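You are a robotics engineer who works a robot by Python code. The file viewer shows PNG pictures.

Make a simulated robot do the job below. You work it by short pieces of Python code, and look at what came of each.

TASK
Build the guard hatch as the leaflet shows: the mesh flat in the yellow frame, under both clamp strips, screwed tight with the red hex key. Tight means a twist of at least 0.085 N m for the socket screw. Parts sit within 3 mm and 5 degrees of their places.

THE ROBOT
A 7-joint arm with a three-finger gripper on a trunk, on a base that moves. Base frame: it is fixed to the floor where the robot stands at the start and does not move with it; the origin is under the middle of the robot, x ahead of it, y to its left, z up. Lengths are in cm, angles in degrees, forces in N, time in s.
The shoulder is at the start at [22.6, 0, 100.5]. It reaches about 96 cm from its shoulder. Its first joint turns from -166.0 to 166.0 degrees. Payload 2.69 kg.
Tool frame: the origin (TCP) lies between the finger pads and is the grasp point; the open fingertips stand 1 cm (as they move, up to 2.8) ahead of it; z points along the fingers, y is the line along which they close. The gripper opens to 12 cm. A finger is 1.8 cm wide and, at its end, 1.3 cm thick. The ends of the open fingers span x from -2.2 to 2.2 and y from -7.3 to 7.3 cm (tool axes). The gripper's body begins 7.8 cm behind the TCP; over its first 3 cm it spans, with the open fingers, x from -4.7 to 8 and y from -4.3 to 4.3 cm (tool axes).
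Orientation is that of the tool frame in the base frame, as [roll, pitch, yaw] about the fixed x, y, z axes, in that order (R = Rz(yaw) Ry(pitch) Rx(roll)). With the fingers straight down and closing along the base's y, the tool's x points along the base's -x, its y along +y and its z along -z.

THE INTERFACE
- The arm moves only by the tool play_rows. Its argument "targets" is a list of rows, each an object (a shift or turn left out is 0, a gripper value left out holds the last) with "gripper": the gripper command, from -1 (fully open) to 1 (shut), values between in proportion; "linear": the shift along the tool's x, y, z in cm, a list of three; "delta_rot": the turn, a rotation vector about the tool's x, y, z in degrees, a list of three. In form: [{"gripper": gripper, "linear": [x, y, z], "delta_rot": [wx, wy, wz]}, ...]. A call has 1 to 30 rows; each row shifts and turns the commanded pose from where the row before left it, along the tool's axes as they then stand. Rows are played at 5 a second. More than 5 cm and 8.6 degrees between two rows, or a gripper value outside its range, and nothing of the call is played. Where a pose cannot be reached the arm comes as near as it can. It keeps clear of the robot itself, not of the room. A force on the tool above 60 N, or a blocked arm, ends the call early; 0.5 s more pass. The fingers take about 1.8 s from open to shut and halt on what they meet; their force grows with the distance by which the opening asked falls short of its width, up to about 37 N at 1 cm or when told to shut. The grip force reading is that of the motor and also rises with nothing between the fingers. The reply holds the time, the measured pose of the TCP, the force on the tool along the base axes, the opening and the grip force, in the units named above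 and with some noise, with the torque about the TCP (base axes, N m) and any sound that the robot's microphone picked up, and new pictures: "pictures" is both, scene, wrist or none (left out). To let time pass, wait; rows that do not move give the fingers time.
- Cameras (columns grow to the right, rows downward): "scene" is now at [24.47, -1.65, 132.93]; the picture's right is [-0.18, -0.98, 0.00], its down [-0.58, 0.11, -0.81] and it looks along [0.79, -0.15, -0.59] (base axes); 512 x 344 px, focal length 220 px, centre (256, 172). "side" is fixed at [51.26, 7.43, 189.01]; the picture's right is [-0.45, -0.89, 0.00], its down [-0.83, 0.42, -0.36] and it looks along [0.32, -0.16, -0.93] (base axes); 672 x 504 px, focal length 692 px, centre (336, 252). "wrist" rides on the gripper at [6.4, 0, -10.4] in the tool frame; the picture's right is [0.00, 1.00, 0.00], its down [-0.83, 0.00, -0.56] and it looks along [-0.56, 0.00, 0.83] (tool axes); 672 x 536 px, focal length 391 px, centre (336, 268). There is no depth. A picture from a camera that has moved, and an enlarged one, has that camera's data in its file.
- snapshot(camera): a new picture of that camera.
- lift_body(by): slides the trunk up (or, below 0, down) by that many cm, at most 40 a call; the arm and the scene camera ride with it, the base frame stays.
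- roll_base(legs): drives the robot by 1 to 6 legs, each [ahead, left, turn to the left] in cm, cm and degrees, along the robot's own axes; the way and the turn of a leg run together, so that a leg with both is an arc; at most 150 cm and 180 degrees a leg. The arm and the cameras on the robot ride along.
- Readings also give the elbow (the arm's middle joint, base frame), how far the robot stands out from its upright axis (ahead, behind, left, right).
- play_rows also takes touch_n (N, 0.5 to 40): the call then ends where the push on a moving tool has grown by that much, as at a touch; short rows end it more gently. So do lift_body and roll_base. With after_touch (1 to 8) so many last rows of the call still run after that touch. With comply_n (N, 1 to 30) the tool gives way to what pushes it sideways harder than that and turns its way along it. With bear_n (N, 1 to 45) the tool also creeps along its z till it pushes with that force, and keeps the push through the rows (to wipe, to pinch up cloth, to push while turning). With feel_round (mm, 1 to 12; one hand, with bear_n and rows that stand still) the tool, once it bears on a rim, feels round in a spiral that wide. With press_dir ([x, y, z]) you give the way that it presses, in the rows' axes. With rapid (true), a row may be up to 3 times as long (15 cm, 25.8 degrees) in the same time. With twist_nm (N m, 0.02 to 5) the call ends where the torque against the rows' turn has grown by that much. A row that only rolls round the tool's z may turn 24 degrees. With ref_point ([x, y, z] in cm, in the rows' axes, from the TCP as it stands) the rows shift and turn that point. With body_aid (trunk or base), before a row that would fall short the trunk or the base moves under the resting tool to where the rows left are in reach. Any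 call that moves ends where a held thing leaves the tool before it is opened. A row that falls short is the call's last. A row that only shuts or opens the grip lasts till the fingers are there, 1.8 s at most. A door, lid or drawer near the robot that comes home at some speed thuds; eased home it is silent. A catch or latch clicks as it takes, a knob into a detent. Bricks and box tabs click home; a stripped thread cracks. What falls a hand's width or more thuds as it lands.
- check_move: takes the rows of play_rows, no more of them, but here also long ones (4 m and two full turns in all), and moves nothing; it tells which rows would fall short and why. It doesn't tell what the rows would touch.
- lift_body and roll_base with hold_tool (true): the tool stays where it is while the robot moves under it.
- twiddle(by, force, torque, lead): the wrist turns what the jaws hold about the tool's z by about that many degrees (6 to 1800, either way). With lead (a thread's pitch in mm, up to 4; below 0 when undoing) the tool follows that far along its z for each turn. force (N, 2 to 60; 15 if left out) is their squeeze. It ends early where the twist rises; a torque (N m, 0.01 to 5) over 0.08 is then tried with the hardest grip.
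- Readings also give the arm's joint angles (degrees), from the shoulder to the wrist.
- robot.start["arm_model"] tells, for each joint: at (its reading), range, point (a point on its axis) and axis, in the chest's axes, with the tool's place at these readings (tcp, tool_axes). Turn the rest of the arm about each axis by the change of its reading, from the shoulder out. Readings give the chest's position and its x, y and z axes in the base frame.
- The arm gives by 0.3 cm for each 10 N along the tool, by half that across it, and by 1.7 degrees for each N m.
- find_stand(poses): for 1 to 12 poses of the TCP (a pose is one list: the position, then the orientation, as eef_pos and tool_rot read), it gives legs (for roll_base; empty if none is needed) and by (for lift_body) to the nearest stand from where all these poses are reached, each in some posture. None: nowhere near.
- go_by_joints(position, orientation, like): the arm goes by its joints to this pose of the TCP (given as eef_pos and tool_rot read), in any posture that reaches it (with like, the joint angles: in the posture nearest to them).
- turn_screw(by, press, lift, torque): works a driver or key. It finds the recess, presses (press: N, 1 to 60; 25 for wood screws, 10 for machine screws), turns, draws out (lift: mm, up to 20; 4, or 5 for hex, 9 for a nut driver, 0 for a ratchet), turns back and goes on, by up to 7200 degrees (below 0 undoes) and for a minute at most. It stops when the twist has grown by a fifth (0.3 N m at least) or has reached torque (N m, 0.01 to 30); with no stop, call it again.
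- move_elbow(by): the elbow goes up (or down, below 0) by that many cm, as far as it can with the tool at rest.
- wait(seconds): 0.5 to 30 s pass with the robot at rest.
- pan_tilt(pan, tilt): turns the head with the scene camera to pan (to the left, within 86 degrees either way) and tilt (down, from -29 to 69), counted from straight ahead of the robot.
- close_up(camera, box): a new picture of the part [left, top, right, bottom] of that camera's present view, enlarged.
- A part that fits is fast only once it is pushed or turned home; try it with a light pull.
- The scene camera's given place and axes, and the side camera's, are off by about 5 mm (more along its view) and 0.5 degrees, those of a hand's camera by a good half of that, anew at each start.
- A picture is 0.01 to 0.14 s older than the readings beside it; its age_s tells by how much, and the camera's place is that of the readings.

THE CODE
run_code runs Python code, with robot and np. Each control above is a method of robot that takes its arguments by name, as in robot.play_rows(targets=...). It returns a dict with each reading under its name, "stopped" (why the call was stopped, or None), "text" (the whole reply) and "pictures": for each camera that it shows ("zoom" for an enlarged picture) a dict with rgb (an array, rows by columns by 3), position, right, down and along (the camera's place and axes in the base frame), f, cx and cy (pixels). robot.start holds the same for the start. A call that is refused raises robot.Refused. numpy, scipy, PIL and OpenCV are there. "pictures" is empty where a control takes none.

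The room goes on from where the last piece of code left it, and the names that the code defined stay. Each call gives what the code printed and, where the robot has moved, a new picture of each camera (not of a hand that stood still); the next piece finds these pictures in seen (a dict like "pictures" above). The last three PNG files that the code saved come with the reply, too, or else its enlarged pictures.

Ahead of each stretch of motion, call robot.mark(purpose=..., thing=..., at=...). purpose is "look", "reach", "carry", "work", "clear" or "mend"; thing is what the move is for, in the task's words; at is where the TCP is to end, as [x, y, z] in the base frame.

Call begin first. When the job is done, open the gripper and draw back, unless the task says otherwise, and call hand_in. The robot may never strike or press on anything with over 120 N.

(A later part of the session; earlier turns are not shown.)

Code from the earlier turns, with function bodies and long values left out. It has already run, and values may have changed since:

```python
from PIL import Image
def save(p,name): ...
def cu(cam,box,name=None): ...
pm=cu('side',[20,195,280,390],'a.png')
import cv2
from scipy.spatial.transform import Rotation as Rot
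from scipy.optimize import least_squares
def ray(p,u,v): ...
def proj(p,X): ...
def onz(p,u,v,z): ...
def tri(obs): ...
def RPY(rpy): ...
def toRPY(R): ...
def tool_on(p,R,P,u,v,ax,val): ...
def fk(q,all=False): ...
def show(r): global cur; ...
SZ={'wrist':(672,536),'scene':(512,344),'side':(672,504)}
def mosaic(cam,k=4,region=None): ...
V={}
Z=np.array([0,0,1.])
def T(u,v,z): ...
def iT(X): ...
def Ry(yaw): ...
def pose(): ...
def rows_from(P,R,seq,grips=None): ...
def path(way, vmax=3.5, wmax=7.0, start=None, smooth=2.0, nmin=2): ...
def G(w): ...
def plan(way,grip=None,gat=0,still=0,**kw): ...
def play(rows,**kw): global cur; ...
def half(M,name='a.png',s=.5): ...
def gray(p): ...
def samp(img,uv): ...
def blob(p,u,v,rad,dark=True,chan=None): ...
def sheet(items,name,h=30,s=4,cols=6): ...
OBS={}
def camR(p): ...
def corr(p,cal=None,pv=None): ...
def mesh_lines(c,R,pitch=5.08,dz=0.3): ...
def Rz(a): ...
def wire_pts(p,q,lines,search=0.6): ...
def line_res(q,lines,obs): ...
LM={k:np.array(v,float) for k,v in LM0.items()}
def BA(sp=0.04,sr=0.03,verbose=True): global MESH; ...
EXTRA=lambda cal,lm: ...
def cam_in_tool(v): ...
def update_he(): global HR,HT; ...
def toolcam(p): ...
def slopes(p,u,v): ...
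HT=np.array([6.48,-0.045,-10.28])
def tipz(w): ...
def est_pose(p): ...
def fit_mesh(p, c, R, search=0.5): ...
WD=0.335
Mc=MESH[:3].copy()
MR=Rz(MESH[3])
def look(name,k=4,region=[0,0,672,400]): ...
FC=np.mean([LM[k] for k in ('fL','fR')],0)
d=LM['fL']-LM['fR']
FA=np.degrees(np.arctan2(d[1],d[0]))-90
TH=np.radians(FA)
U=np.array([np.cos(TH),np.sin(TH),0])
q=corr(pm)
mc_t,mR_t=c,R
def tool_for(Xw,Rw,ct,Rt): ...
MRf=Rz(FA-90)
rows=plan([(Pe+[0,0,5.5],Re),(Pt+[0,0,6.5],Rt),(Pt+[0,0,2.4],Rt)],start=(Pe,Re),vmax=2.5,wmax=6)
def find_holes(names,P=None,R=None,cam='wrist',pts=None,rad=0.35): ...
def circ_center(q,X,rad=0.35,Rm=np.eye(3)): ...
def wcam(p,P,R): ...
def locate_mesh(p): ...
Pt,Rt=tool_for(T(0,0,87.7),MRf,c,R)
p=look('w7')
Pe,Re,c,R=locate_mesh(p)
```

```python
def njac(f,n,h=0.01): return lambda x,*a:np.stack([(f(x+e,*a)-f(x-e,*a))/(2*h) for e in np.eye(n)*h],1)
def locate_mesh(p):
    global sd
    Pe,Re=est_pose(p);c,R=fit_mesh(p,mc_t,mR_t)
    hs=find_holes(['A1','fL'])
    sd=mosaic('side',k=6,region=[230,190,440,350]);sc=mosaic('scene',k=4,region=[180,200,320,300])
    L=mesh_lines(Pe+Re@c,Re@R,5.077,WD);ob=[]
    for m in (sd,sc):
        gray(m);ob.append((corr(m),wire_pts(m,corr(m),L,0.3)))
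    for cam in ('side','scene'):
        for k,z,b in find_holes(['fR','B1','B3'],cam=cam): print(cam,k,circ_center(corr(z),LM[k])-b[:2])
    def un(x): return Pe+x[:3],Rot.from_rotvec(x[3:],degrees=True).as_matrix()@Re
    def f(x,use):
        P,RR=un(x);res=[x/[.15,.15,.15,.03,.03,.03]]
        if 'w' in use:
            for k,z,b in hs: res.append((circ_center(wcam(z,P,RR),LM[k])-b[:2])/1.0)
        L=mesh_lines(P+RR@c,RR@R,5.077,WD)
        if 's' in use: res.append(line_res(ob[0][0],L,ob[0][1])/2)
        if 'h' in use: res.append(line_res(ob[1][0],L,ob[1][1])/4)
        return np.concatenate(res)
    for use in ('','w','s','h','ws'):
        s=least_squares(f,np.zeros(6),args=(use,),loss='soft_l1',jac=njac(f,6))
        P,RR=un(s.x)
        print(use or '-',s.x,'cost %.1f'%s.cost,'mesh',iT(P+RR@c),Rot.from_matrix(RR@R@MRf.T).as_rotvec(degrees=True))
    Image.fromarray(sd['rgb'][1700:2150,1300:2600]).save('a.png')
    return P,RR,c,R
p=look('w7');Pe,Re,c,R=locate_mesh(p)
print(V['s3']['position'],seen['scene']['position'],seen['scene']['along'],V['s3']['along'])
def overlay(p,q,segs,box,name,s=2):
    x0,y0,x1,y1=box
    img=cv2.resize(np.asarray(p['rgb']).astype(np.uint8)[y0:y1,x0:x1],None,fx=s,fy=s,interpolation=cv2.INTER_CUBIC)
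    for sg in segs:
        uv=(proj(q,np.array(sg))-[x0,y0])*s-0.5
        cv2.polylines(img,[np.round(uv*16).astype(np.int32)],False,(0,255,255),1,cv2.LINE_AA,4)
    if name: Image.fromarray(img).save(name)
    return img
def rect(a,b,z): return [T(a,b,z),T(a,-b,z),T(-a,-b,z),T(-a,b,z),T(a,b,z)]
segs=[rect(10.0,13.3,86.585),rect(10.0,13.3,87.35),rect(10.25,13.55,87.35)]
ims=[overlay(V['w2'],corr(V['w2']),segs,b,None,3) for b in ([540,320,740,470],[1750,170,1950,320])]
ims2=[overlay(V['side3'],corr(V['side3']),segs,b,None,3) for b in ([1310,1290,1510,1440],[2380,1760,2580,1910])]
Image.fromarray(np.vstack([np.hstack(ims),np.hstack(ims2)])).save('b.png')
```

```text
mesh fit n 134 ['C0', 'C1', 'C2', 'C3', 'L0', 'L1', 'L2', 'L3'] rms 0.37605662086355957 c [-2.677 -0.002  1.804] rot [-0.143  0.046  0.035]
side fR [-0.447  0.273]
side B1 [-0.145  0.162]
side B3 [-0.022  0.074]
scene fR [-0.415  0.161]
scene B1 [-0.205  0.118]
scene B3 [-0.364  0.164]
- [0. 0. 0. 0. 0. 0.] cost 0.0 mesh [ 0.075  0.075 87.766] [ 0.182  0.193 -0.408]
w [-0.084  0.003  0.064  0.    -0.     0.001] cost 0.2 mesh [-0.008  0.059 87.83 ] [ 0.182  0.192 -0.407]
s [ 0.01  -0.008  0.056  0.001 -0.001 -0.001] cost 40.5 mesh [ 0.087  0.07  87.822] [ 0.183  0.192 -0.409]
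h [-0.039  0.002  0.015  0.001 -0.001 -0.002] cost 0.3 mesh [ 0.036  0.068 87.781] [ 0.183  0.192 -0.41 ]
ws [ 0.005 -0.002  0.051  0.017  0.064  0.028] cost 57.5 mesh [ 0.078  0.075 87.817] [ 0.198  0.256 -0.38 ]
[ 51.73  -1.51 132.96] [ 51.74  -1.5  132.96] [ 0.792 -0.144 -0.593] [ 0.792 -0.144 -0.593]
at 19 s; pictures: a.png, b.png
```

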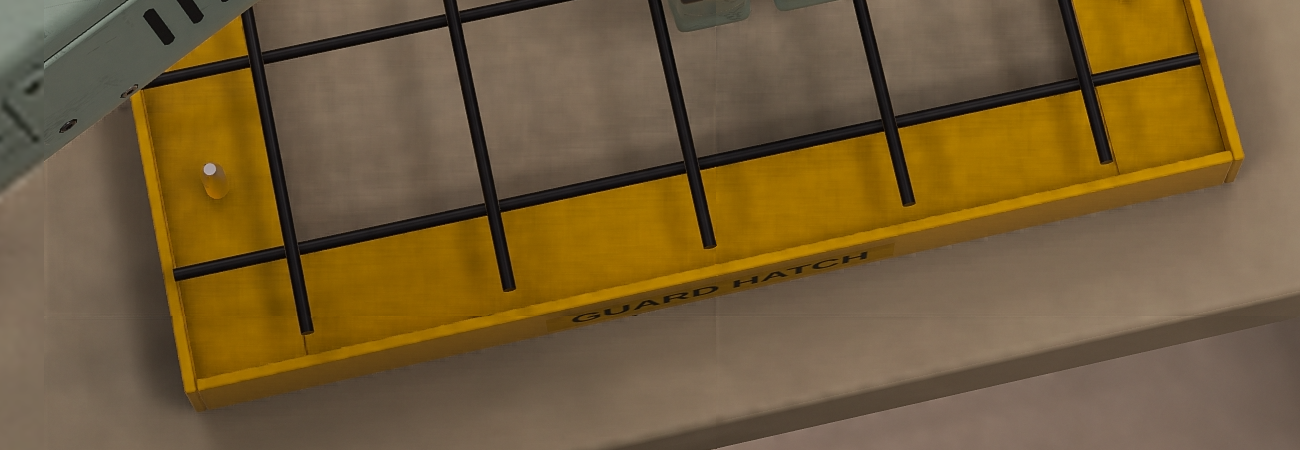

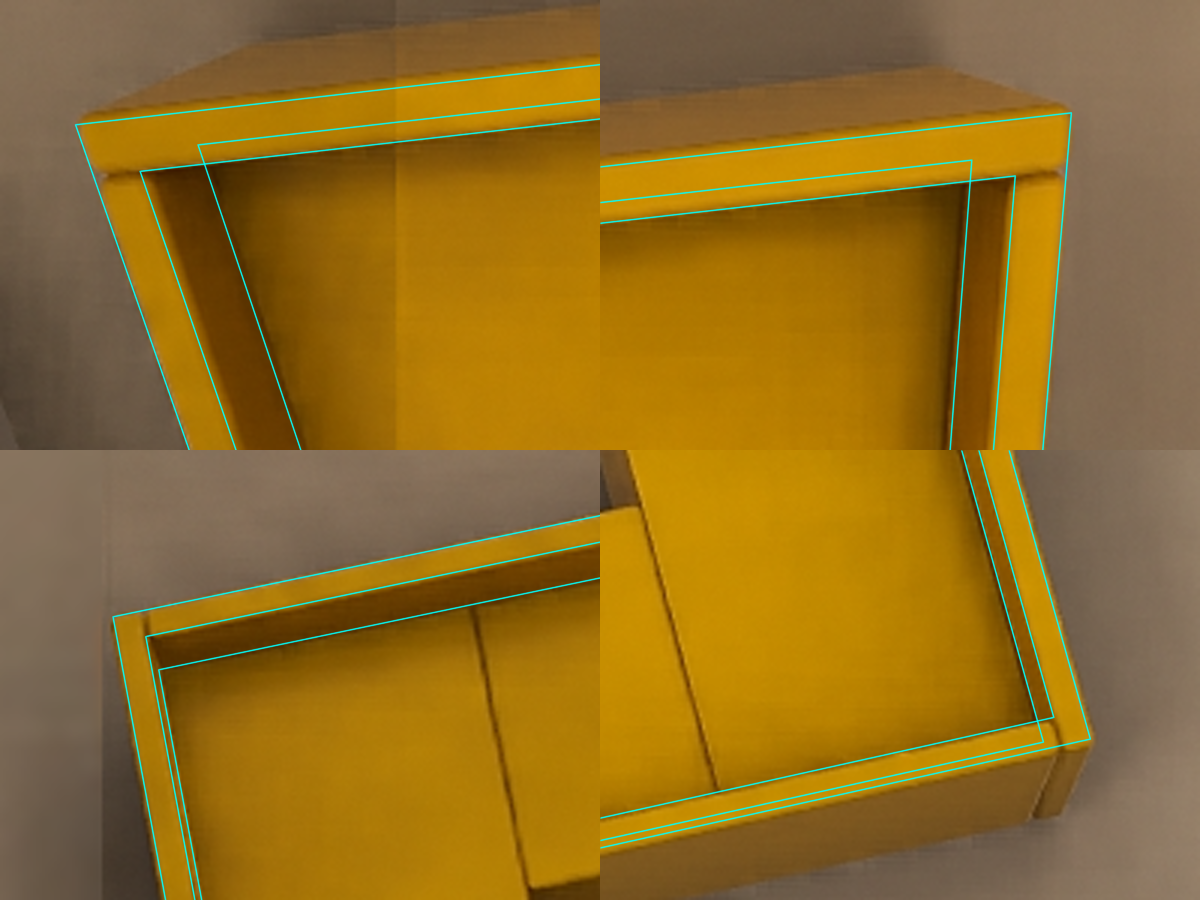

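```python
Pe=Pe-0.06*U
def blend(Pe,Re,ct,Rt_,Xw,Rw,gain=0.7):
    X=Pe+Re@ct;Rn=Rot.from_rotvec(gain*Rot.from_matrix(Rw@(Re@Rt_).T).as_rotvec()).as_matrix()@Re
    Xn=X+gain*(Xw-X);Xn[2]=Xw[2]
    return Xn-Rn@ct,Rn
P1_,R1_=blend(Pe,Re,c,R,T(0,0,87.6),MRf,0.75)
seq=[(P1_-Z*d,R1_) for d in (0,0.25,0.5,0.7,0.85,1.0)]
r=play(rows_from(Pe,Re,seq),touch_n=4)
p=look('w8');Pe,Re,c,R=locate_mesh(p)
```

```text
time_s: 20.3 | eef_pos: [83.84, -8.71, 88.56] | tool_rot: [-179.9, 0.1, -103.5] | ft_force: [1.6, 0.1, 1.5] | wrist_torque: [-0.03, 0.22, -0.05] | gripper_width: 5.39 | gripper_force: 33.5 | joint angles: [-52.4, 101.6, 75.1, 129.9, 71.7, 93.6, 24.2] | elbow: [73.85, 26.31, 108.57] | joints allow a turn about the tool's z of: [150.0, -200.0] | STOP: None
mesh fit n 114 ['C1', 'C2', 'C3', 'L0', 'L1', 'L2', 'L3'] rms 0.2709685873096075 c [-2.681 -0.001  1.811] rot [-0.141  0.063  0.025]
miss A1
side fR [-0.501  0.271]
side B1 [-0.146  0.16 ]
side B3 [-0.012  0.075]
scene fR [-0.234  0.042]
scene B1 [-0.088 -0.075]
scene B3 [-0.29  -0.059]
- [0. 0. 0. 0. 0. 0.] cost 0.0 mesh [ 0.077  0.063 86.619] [-0.069  0.03   0.218]
w [-0.093  0.083  0.111  0.001 -0.     0.001] cost 0.6 mesh [-0.033  0.122 86.73 ] [-0.068  0.03   0.219]
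s [-0.107  0.033  0.093  0.007 -0.003 -0.051] cost 21.3 mesh [-0.033  0.07  86.712] [-0.062  0.028  0.168]
h [-0.065  0.029  0.052  0.002 -0.001 -0.005] cost 0.9 mesh [ 0.007  0.076 86.671] [-0.067  0.029  0.213]
ws [-0.119  0.039  0.137  0.01  -0.003 -0.054] cost 21.4 mesh [-0.046  0.073 86.756] [-0.059  0.027  0.164]
at 20 s; pictures: scene, wrist, side, a.png
```

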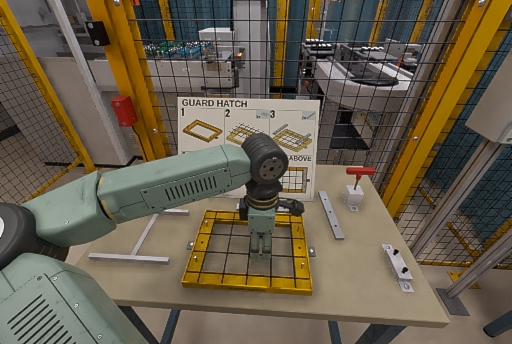

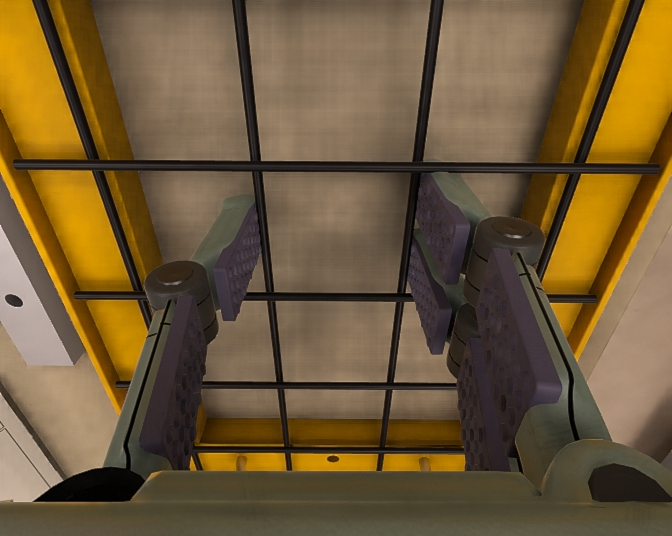

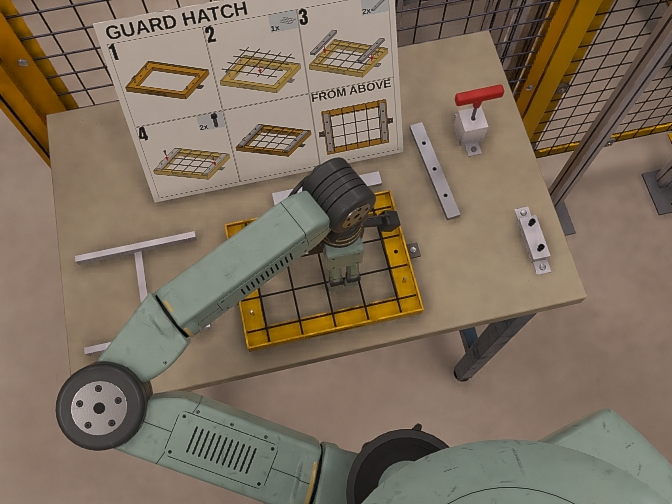

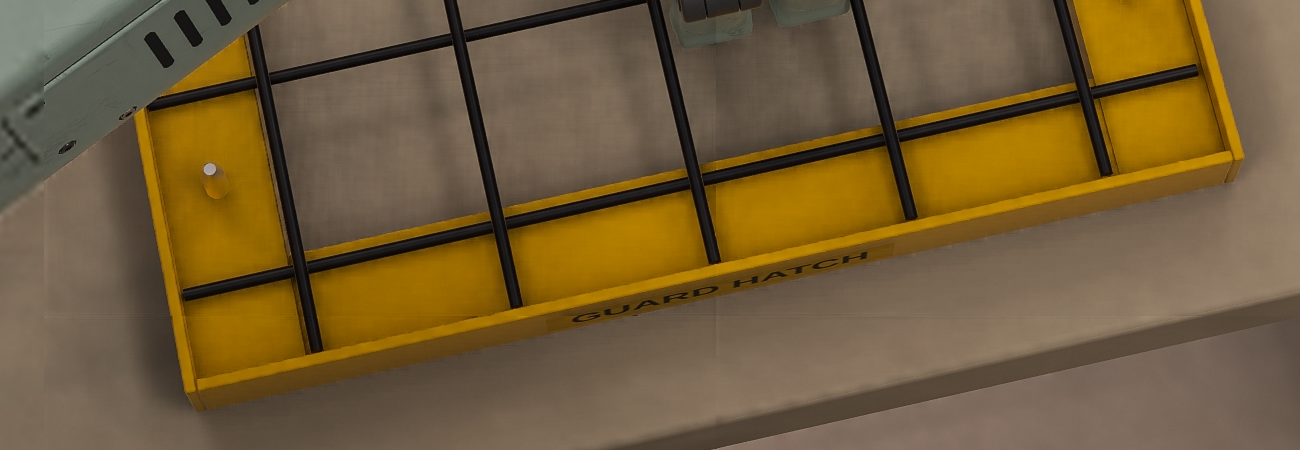

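```python
robot.mark(purpose='clear',thing='mesh',at=[float(x) for x in Pe+3*Z])
r=play([{'gripper':G(6.4)},{'linear':[0,0,-0.6]},{'linear':[0,0,-1.0]},{'linear':[0,0,-1.4]}])
def snap():
    p=robot.snapshot(camera='wrist')['pictures']['wrist'];p['cam']='wrist';return p
Pe,Re=est_pose(snap())
d=LM['A3']-LM['A1'];yA=np.degrees(np.arctan2(d[1],d[0]));RA=Ry(yA)
PA=np.mean([LM[k] for k in ('A1','A2','A3')],0);PA[2]=88.1;print(PA,yA)
robot.mark(purpose='reach',thing='clamp strip',at=[float(x) for x in PA])
r=play(plan([(Pe+1.5*Z+3*U,Re),(PA+4.8*Z-1.5*U,RA),(PA+2.5*Z,RA)],start=(Pe,Re),grip=G(3.0),vmax=2.5))
p=look('w9');half(p)
def locate(names,verbose=True,sr=0.05):
    Pe,Re=est_pose(snap());hs=find_holes(names)
    def un(x): return Pe+x[:3],Rot.from_rotvec(x[3:],degrees=True).as_matrix()@Re
    def f(x):
        P,RR=un(x)
        return np.concatenate([x/[.1,.1,.1,sr,sr,sr]]+[(circ_center(wcam(z,P,RR),LM[k])-b[:2])/1.0 for k,z,b in hs])
    s=least_squares(f,np.zeros(6),jac=njac(f,6))
    P,RR=un(s.x)
    if verbose: print('locate',[k for k,_,_ in hs],'dx',s.x,'res',s.fun[6:],'TCP',P,toRPY(RR))
    return P,RR
Pe,Re=locate(['A1','A2','A3']);print(iT(Pe)-iT(PA))
```

```text
time_s: 22.0 | eef_pos: [83.81, -8.61, 91.36] | tool_rot: [-179.9, 0.1, -103.5] | ft_force: [0.5, 0.3, 0.1] | wrist_torque: [0.0, 0.01, -0.03] | gripper_width: 6.4 | gripper_force: 0.0 | joint angles: [-52.3, 103.5, 71.4, 128.1, 68.1, 95.7, 24.7] | elbow: [73.5, 26.03, 109.94] | joints allow a turn about the tool's z of: [150.0, -200.0] | STOP: None
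[ 96.6   -12.948  88.1  ] -103.69207679594467
time_s: 24.0 | eef_pos: [96.55, -13.09, 90.67] | tool_rot: [-180.0, 0.0, -103.4] | ft_force: [-0.1, -0.1, -0.7] | wrist_torque: [-0.02, -0.01, -0.03] | gripper_width: 3.01 | gripper_force: 0.1 | joint angles: [-37.1, 103.3, 80.4, 102.7, 74.8, 96.2, 36.3] | elbow: [79.63, 18.52, 109.41] | joints allow a turn about the tool's z of: [130.0, -210.0] | STOP: None
locate ['A1', 'A2', 'A3'] dx [-0.286 -0.336  1.798  0.112 -0.023  0.26 ] res [ 7.749  8.845 -4.414 -8.227 -1.787  0.928] TCP [ 96.302 -13.29   92.556] [-179.84     0.084 -103.265]
[-0.208 -0.403  4.456]
at 24 s; pictures: scene, wrist, side, a.png
```

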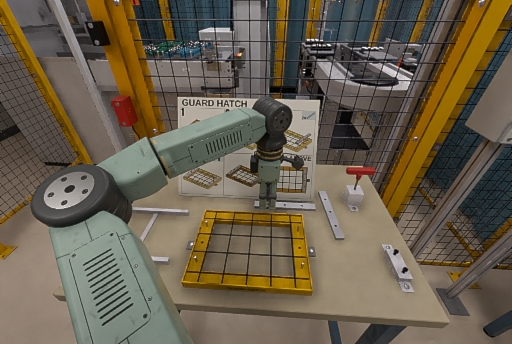

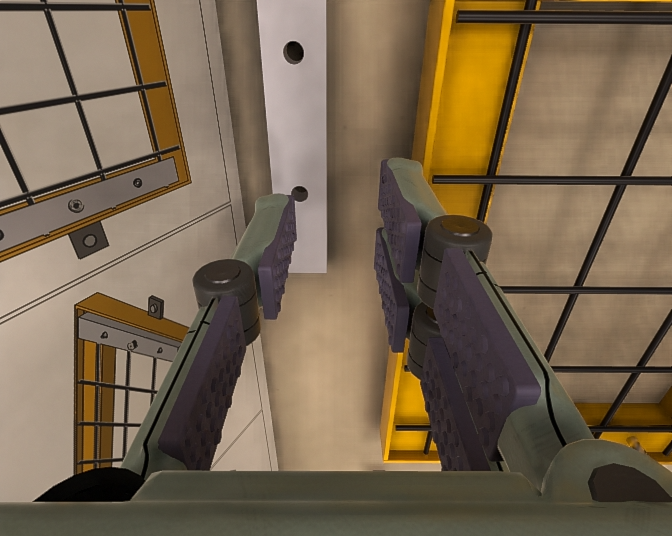

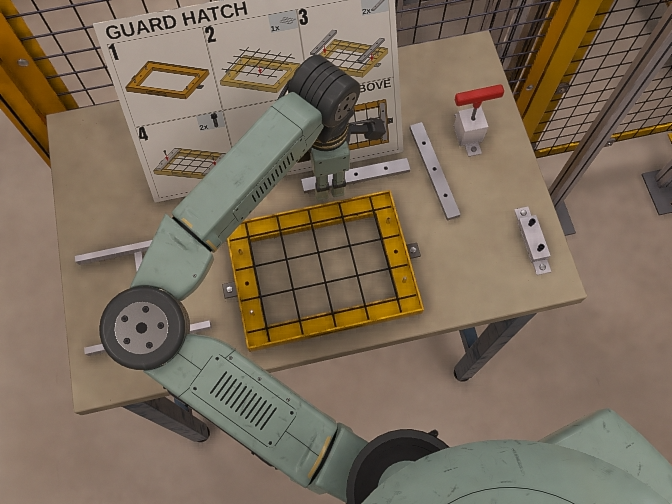

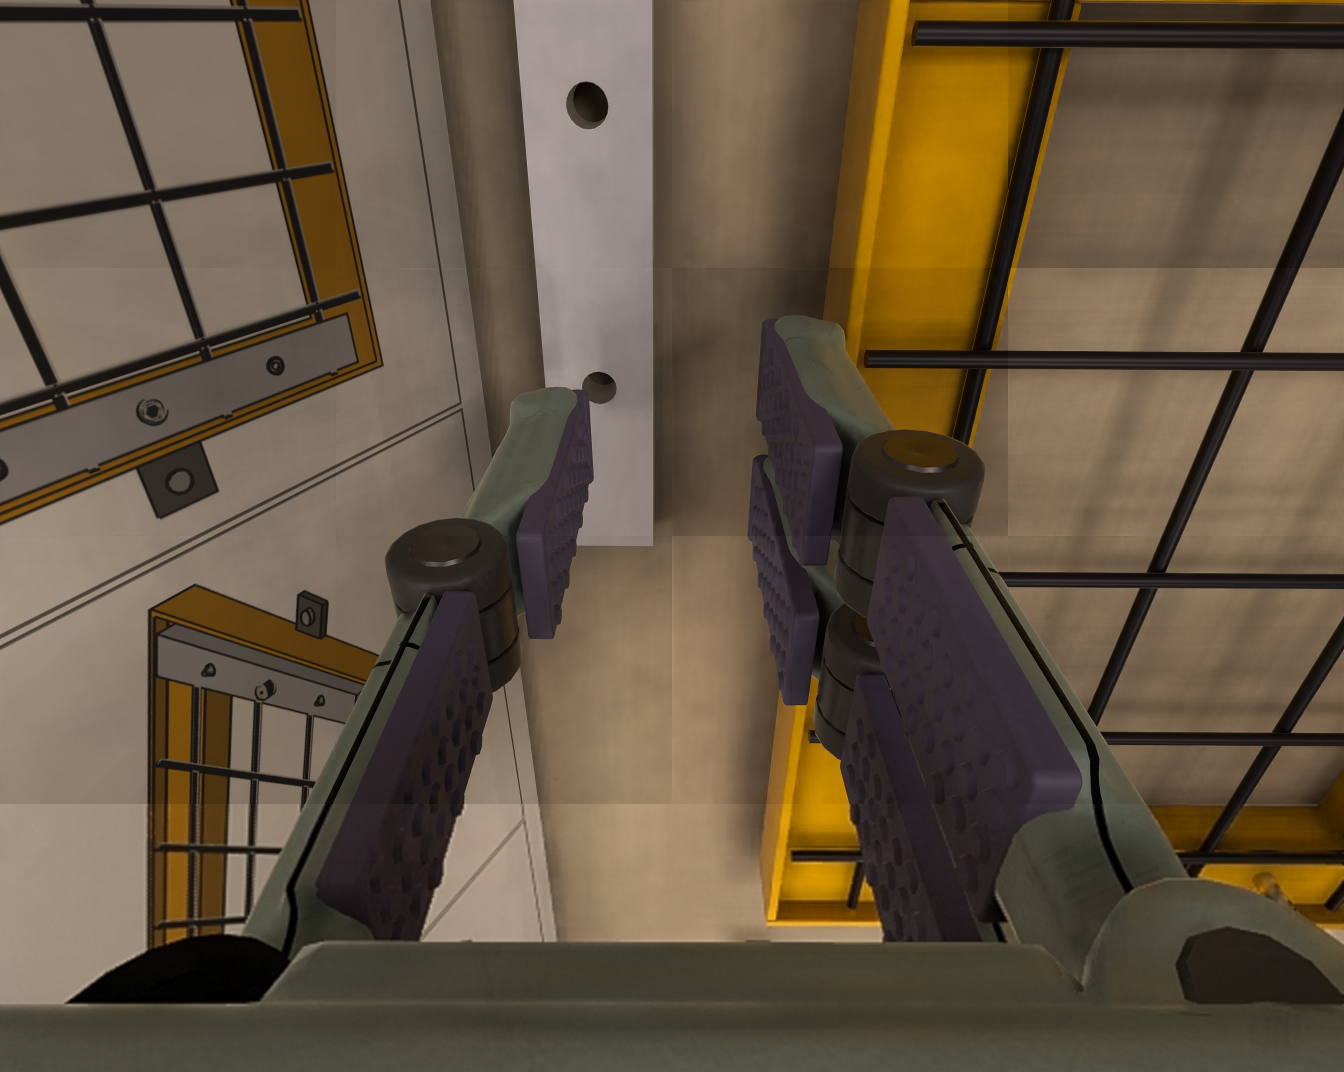

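```python
for k in list(OBS):
    if k[1][0]=='A': OBS[(k[0],'old'+k[1])]=OBS.pop(k)
for k in ('A1','A2','A3'): LM['old'+k]=LM[k].copy()
q=corr(V['w9'])
LM['A2']=onz(q,1175,210,86.015);LM['A1']=onz(q,1198,776,86.015);LM['A3']=2*LM['A2']-LM['A1']
print(LM['A1'],LM['A2'],LM['A3'])
def remeasure(names,cams=('side','scene','wrist'),z=None):
    out={}
    for cam in cams:
        for k,zz,b in find_holes(names,cam=cam):
            X=onz(corr(zz),b[0],b[1],LM[k][2] if z is None else z);print(cam,k,X,X-LM[k],b[2:4]);out[cam,k]=X
    return out
o=remeasure(['A1','A2','A3','B1','B2','B3','fR','fL'])
a=cu('side',[290,120,458,246],'a.png')
```

```text
[ 98.033 -13.424  86.015] [ 96.802 -18.37   86.015] [ 95.572 -23.316  86.015]
side A1 [ 97.837 -13.602  86.015] [-0.196 -0.178  0.   ] [13.49 56.58]
side A2 [ 96.751 -18.313  86.015] [-0.052  0.056  0.   ] [22.833 25.475]
side A3 [ 95.532 -23.243  86.015] [-0.039  0.073  0.   ] [22.618 25.387]
side B1 [ 86.806 -29.637  86.015] [ 0.002 -0.005  0.   ] [23.216 26.037]
side B2 [ 91.823 -30.406  86.015] [ 0.001 -0.001  0.   ] [22.463 25.528]
side B3 [ 96.842 -31.174  86.015] [ 0.001 -0.001  0.   ] [21.967 25.234]
side fR [ 81.629 -17.631  86.585] [-0.001 -0.013  0.   ] [24.502 26.565]
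side fL [87.257  5.483 86.584] [ 0.004 -0.007  0.   ] [25.317 26.788]
scene A1 [ 97.952 -13.386  86.015] [-0.081  0.037  0.   ] [ 9.394 12.232]
scene A2 [ 96.743 -18.324  86.015] [-0.059  0.045  0.   ] [ 9.773 14.038]
scene A3 [ 95.526 -23.25   86.015] [-0.046  0.065  0.   ] [ 9.777 14.236]
scene B1 [ 86.799 -29.643  86.015] [-0.006 -0.011  0.   ] [11.151 16.874]
scene B2 [ 91.811 -30.417  86.015] [-0.011 -0.013  0.   ] [ 9.869 15.673]
scene B3 [ 96.836 -31.192  86.015] [-0.004 -0.019  0.   ] [ 8.873 14.304]
scene fR [ 81.622 -17.633  86.585] [-0.008 -0.014  0.   ] [14.516 18.014]
scene fL [87.258  5.47  86.584] [ 0.005 -0.02   0.   ] [13.799 17.783]
miss A1
out A3
out B1
out B2
out B3
out fR
wrist A2 [ 96.815 -18.357  86.015] [0.013 0.012 0.   ] [124.311 143.401]
wrist fL [86.763  5.082 86.584] [-0.491 -0.408  0.   ] [ 31.801 196.747]
at 24 s; pictures: a.png
```

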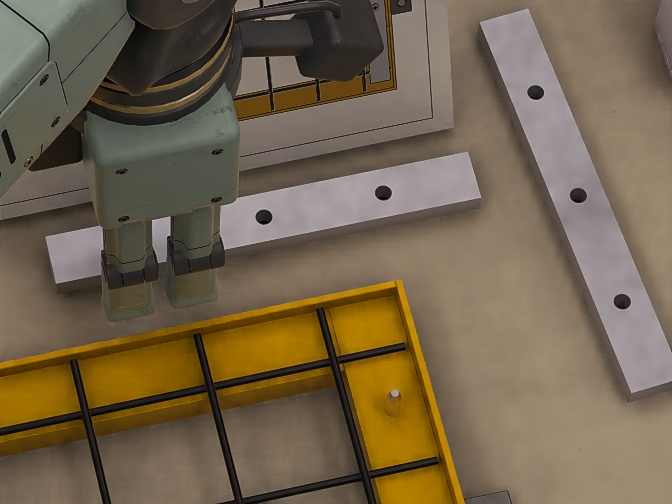

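```python
LM['A2']=o['side','A2'];LM['A3']=o['side','A3'];LM['A1']=2*LM['A2']-LM['A3']
Pe,Re=locate(['A2'])
q=wcam(V['w9'],Pe,Re)
print('leaflet edge',iT(onz(q,866,4,85.0)),iT(onz(q,1110,1870,85.0)),'strip',iT(LM['A2']),iT(onz(q,1030,4,86.015)),iT(onz(q,1305,4,86.015)),iT(onz(q,1305,1091,86.015)))
d=LM['A3']-LM['A1'];yA=np.degrees(np.arctan2(d[1],d[0]));RA=Ry(yA)
PA=LM['A2'].copy();PA[2]=88.1;print(PA,yA)
assert iT(onz(q,866,4,85.0))[0]>17.6
robot.mark(purpose='reach',thing='clamp strip',at=[float(x) for x in PA])
r=play(plan([(PA+1.7*Z,RA),(PA+0.9*Z,RA)],start=(Pe,Re),vmax=1.8))
Pe,Re=locate(['A1','A2','A3']);print(iT(Pe)-iT(PA))
save(snap(),'a.png')
```

```text
locate ['A2'] dx [-0.064  0.039 -0.005  0.001  0.001 -0.001] res [0.04  0.009] TCP [ 96.524 -12.916  90.754] [-179.838   -0.029 -103.527]
leaflet edge [ 17.492 -10.428  85.   ] [17.563 18.333 85.   ] strip [14.856 -8.991 86.015] [ 15.93  -10.429  86.015] [ 13.748 -10.448  86.015] [13.803 -0.005 86.015]
[ 96.751 -18.313  88.1  ] -103.88490469607892
Traceback (most recent call last):
  File "code31", line 8, in <module>
    assert iT(onz(q,866,4,85.0))[0]>17.6
           ^^^^^^^^^^^^^^^^^^^^^^^^^^^^^
AssertionError
at 24 s; pictures: 377_zoom.png
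```

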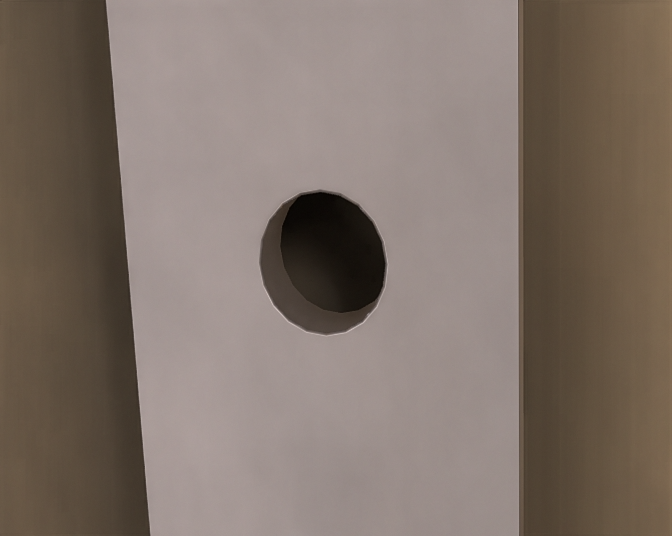

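```python
PA=LM['A2']-0.18*U;PA[2]=88.1
robot.mark(purpose='reach',thing='clamp strip',at=[float(x) for x in PA])
r=play(plan([(PA+1.7*Z,RA),(PA+0.95*Z,RA)],start=(Pe,Re),vmax=1.8))
Pe,Re=locate(['A1','A2','A3']);print(iT(Pe)-iT(PA))
save(cu('scene',[245,175,330,232]),'a.png')
```

```text
time_s: 25.8 | eef_pos: [96.72, -18.51, 88.88] | tool_rot: [-179.7, 0.1, -104.0] | ft_force: [-0.6, -0.2, 0.6] | wrist_torque: [-0.03, -0.01, -0.01] | gripper_width: 3.01 | gripper_force: 0.0 | joint angles: [-29.3, 102.8, 83.2, 99.8, 76.3, 94.3, 32.5] | elbow: [81.96, 14.4, 108.9] | joints allow a turn about the tool's z of: [140.0, -210.0] | STOP: None
locate ['A1', 'A2', 'A3'] dx [-0.157 -0.018  0.088  0.003  0.001  0.052] res [ 0.71   0.173  0.372 -0.071 -0.708 -0.058] TCP [ 96.671 -18.389  88.969] [-179.841    0.087 -104.063]
[ 0.121 -0.092  0.869]
at 26 s; pictures: scene, wrist, side, a.png
```

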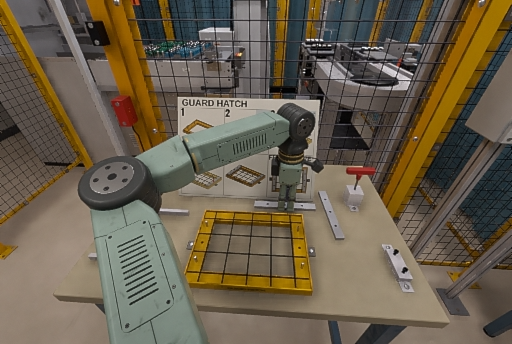

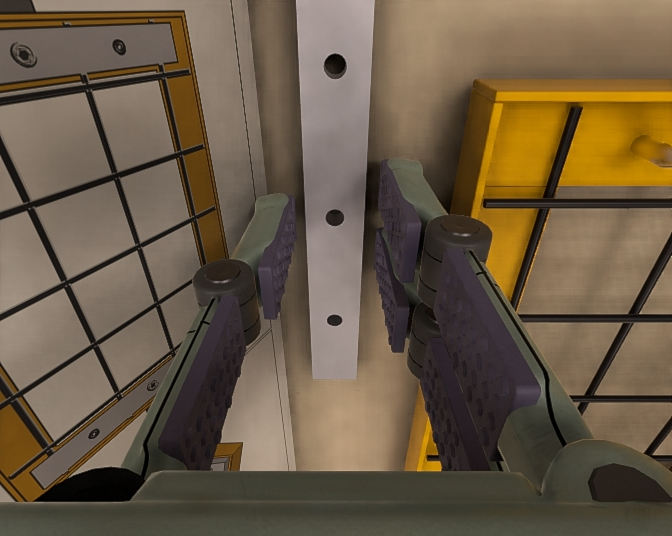

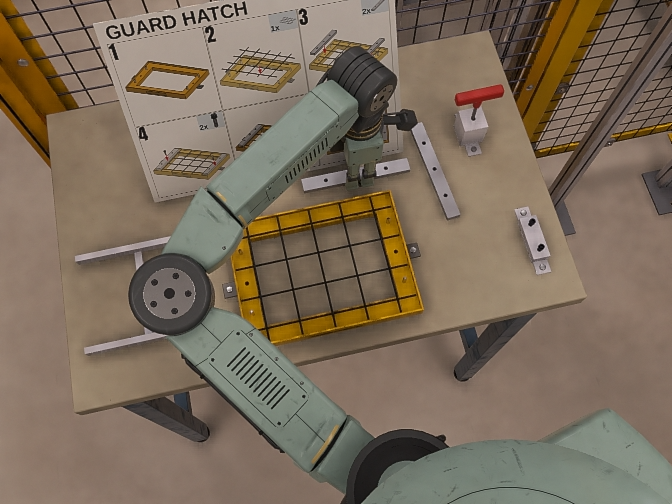

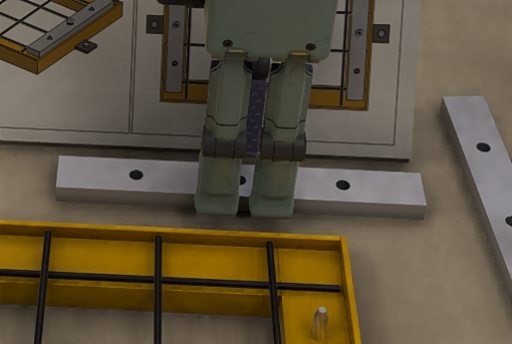

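```python
PA=PA+0.02*U
r=play(rows_from(Pe,Re,[(PA+0.45*Z,Re),(PA,Re)]),touch_n=4)
if not r['stopped']:
    r=play([{'gripper':1.0}])
Pe,Re=est_pose(snap())
HL=np.array([[-5.078,0,0],[0,0,0],[5.078,0,0]])
def fit_strip(c0,names=(0,1,2)):
    # strip top centre and axis in the tool frame, from its holes
    Pe,Re=est_pose(snap())
    hs=find_holes(list(names),pts={i:Pe+Re@(c0+HL[i]) for i in range(3)})
    def f(x):
        R=Rot.from_rotvec([0,x[3],x[4]],degrees=True).as_matrix()
        return np.concatenate([circ_center(toolcam(z),c0+x[:3]+R@HL[k])-b[:2] for k,z,b in hs]+[x/10])
    s=least_squares(f,np.zeros(5),jac=njac(f,5))
    print('strip in hand',c0+s.x[:3],s.x[3:],'res',s.fun[:-5])
    return c0+s.x[:3],Rot.from_rotvec([0,s.x[3],s.x[4]],degrees=True).as_matrix()
sc_t,sR_t=fit_strip(Re.T@(LM['A2']-Pe))
save(cu('scene',[245,175,330,232]),'a.png')
save(cu('wrist',[250,150,418,284]),'b.png')
```

```text
time_s: 26.6 | eef_pos: [96.49, -18.46, 88.03] | tool_rot: [-179.8, 0.0, -104.0] | ft_force: [-0.1, -0.5, -0.8] | wrist_torque: [0.01, -0.03, 0.02] | gripper_width: 3.01 | gripper_force: 0.0 | joint angles: [-29.7, 102.3, 83.9, 100.6, 76.9, 93.6, 32.3] | elbow: [81.94, 14.89, 108.47] | joints allow a turn about the tool's z of: [140.0, -210.0] | STOP: None
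time_s: 27.5 | eef_pos: [96.5, -18.45, 88.02] | tool_rot: [179.6, 0.0, -104.0] | ft_force: [-0.2, 0.1, -0.3] | mean force: [0.1, 0.13, 0.07] | wrist_torque: [0.01, 0.01, 0.0] | gripper_width: 2.21 | gripper_force: 36.6 | joint angles: [-29.5, 102.2, 83.9, 100.1, 76.6, 93.9, 32.5] | elbow: [82.17, 14.53, 108.31] | joints allow a turn about the tool's z of: [140.0, -210.0] | STOP: None
strip in hand [-0.01   0.002  2.096] [ 0.041 -0.058] res [-0.129 -0.001  0.215  0.001 -0.086 -0.   ]
at 28 s; pictures: scene, wrist, side, a.png, b.png
```

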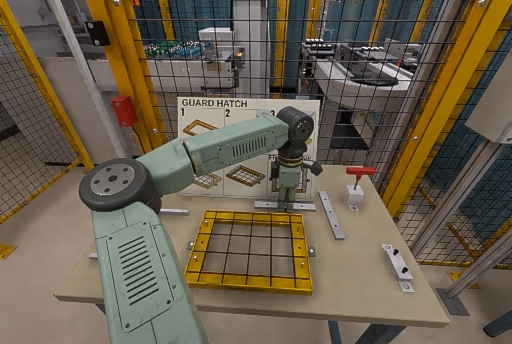

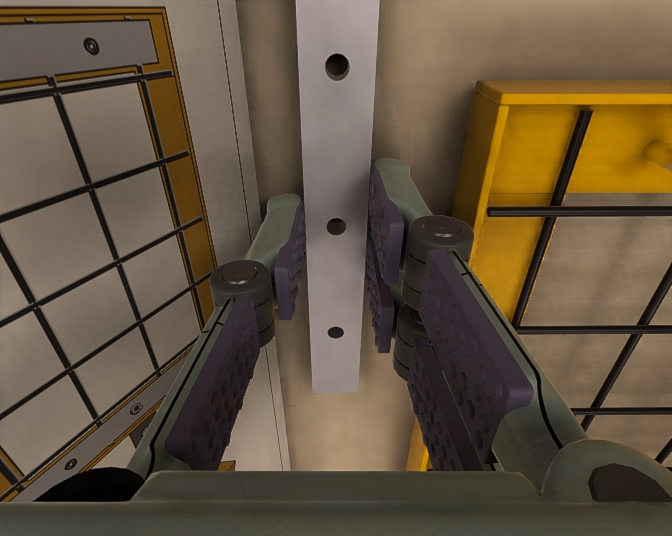

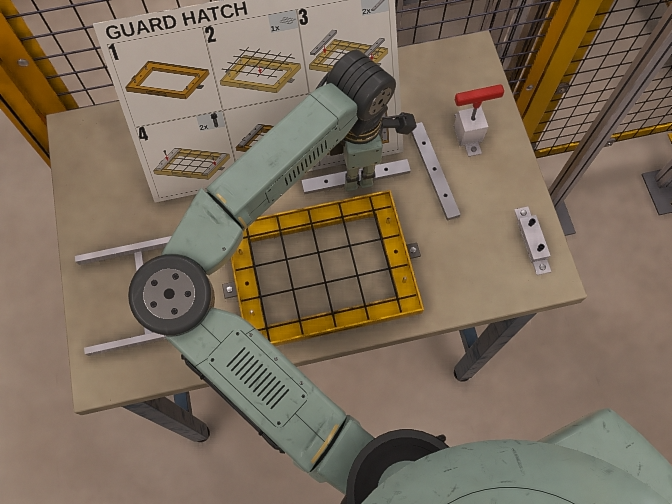

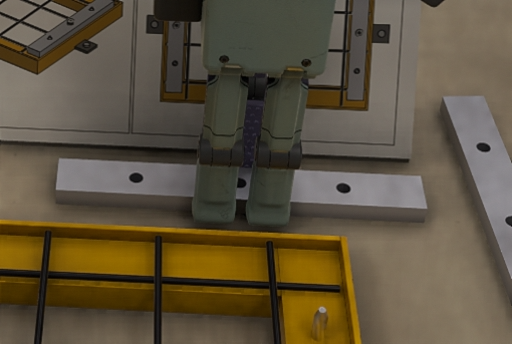

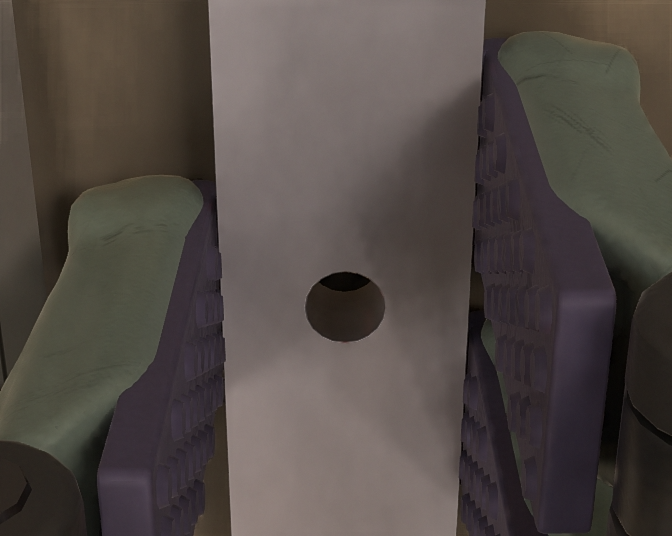

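```python
RF=Ry(FA)
SL=(LM['pFL']+LM['pNL'])/2;SR=(LM['pFR']+LM['pNR'])/2
def atz(X,z): X=np.array(X,float);X[2]=z;return X
Pt,Rt=tool_for(atz(SL,89.7),RF,sc_t,sR_t)
robot.mark(purpose='carry',thing='clamp strip',at=[float(x) for x in atz(Pt,90.05)])
rows=plan([(Pe+4.8*Z-1.0*U,Re),(Pt+1.8*Z,Rt),(Pt,Rt)],start=(Pe,Re),vmax=2.5,wmax=6.5)
print(len(rows),robot.check_move(targets=rows)['text'])
r=play(rows)
sc_t,sR_t=fit_strip(sc_t)
Pe,Re=locate(['fR'])
print('strip',iT(Pe+Re@sc_t)-iT(atz(SL,0)),Rot.from_matrix(Re@sR_t@RF.T).as_rotvec(degrees=True))
za=cu('wrist',[281,22,393,111.33],'a.png');za['cam']='wrist'
zb=cu('scene',[160,205,245.33,262.33],'b.png');zb['cam']='scene'
```

```text
19 every row is in reach
time_s: 31.7 | eef_pos: [87.34, 5.33, 91.65] | tool_rot: [180.0, -0.2, -14.2] | ft_force: [0.5, 0.9, -0.8] | wrist_torque: [0.03, 0.01, 0.0] | gripper_width: 2.21 | gripper_force: 37.2 | joint angles: [-74.0, 110.4, 76.3, 123.1, 65.7, 89.5, -37.1] | elbow: [62.13, 31.19, 113.86] | joints allow a turn about the tool's z of: [210.0, -40.0] | STOP: None
miss 1
strip in hand [-0.01   0.004  2.1  ] [ 0.    -0.075] res [-0.  0.  0. -0.]
out fR
locate [] dx [0. 0. 0. 0. 0. 0.] res [] TCP [87.348  5.287 91.735] [179.993  -0.242 -14.045]
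strip [ 0.133 -0.181 89.634] [-0.065 -0.234 -0.293]
at 32 s; pictures: scene, wrist, side, a.png, b.png
```

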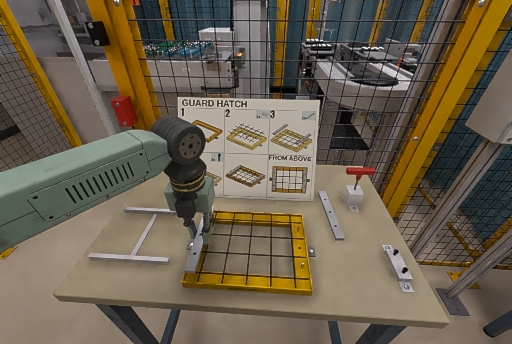

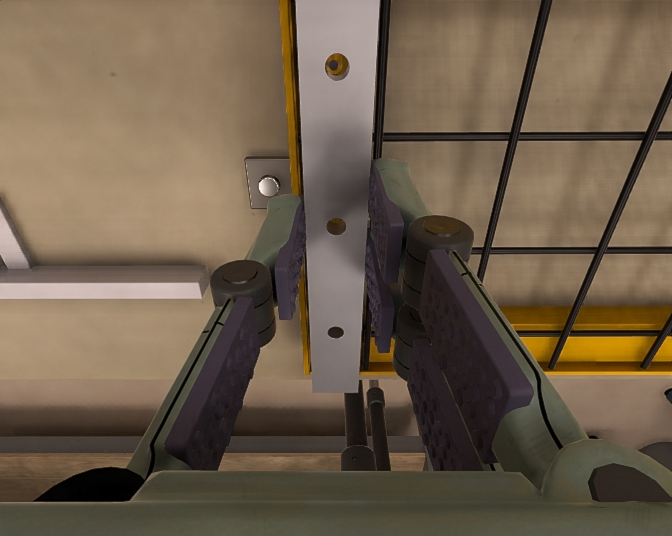

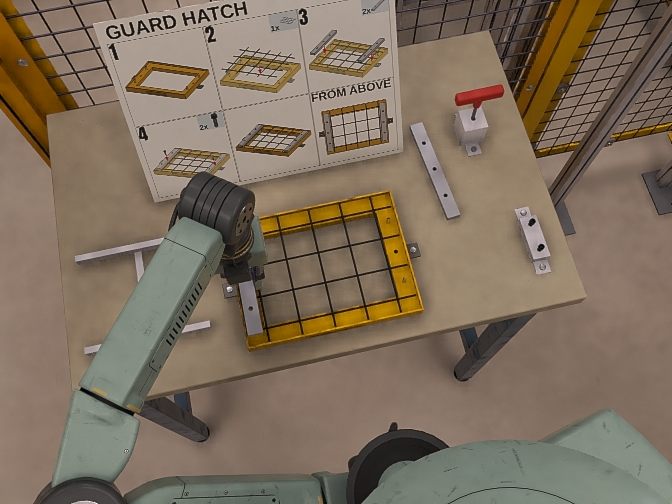

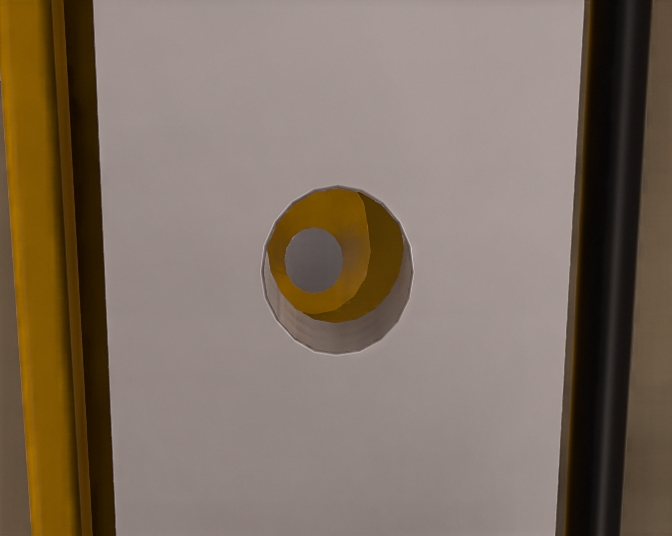

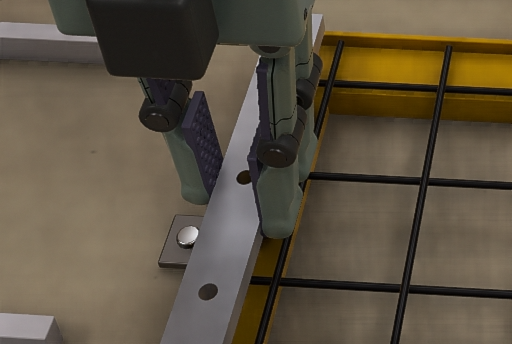

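```python
def locate_strip(pin,zpin,uv,S):
    Pe,Re=est_pose(snap())
    pts={i:Pe+Re@(sc_t+sR_t@HL[i]) for i in range(3)}
    hs=[]
    for cam in ('side','scene'):
        for k,z,b in find_holes([0],cam=cam,pts=pts): hs.append((k,corr(z),b));print(cam,b)
    def un(x): return Pe+x[:3],Rot.from_rotvec(x[3:],degrees=True).as_matrix()@Re
    def f(x):
        P,RR=un(x)
        return np.concatenate([x/[.1,.1,.1,.05,.05,.05],(proj(wcam(zpin,P,RR),LM[pin])-uv)/2]+[(proj(q,P+RR@(sc_t+sR_t@HL[k]))-b[:2])/0.5 for k,q,b in hs])
    s=least_squares(f,np.zeros(6),jac=njac(f,6));P,RR=un(s.x)
    print('dx',s.x,'res',s.fun[6:])
    print('strip',iT(P+RR@sc_t)-iT(atz(S,0)),Rot.from_matrix(RR@sR_t@RF.T).as_rotvec(degrees=True))
    return P,RR
Pe,Re=locate_strip('pFL',za,np.array([314,260]),SL)
```

```text
side [331.608 255.009  27.21   28.796  65.77 ]
scene [253.137 173.462  15.765  20.581  61.25 ]
dx [-0.017  0.106 -0.035 -0.003  0.    -0.033] res [ 0.738 -0.035  1.208 -0.364 -0.406 -0.077]
strip [ 0.092 -0.082 89.6  ] [-0.068 -0.233 -0.326]
at 32 s; pictures: 411_zoom.png, 413_zoom.png
```

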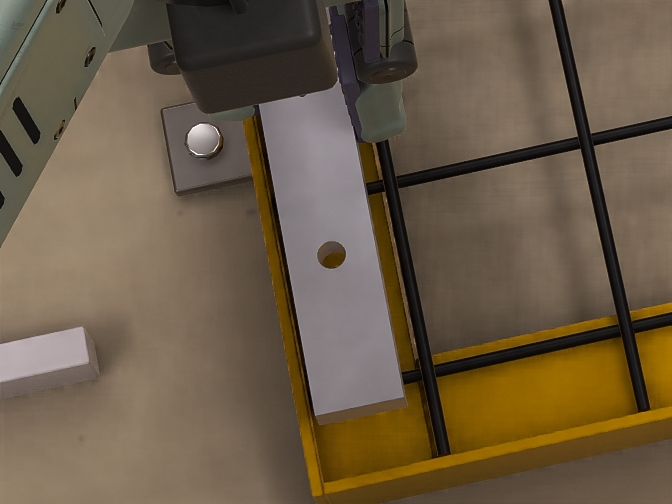

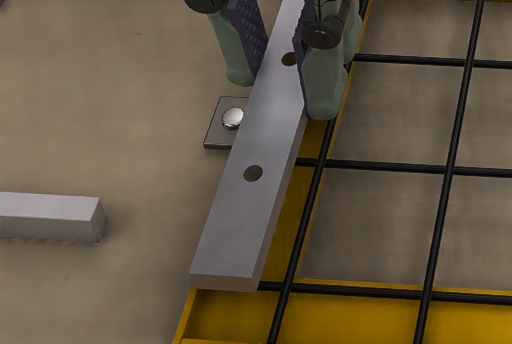

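```python
P1_,R1_=blend(Pe,Re,sc_t,sR_t,atz(SL,89.42),RF,0.8)
seq=[(P1_-Z*d,R1_) for d in (0,0.25,0.5,0.8,1.1,1.35,1.55)]
r=play(rows_from(Pe,Re,seq),touch_n=5)
Pe,Re=est_pose(snap());print('strip',iT(Pe+Re@sc_t)-iT(atz(SL,0)),Rot.from_matrix(Re@sR_t@RF.T).as_rotvec(degrees=True))
za=cu('wrist',[281,22,393,111.33],'a.png');za['cam']='wrist'
zb=cu('scene',[160,225,245.33,282.33],'b.png');zb['cam']='scene'
```

```text
time_s: 33.6 | eef_pos: [87.22, 5.46, 89.95] | tool_rot: [-179.9, -0.3, -13.7] | ft_force: [0.6, 0.1, 2.6] | wrist_torque: [0.02, 0.05, 0.0] | gripper_width: 2.21 | gripper_force: 36.6 | joint angles: [-74.2, 109.5, 78.1, 124.2, 67.5, 88.2, -37.8] | elbow: [62.29, 31.48, 113.26] | joints allow a turn about the tool's z of: [210.0, -40.0] | STOP: None
strip [-0.137  0.036 87.935] [-0.107 -0.22   0.037]
at 34 s; pictures: scene, wrist, side, a.png, b.png
```

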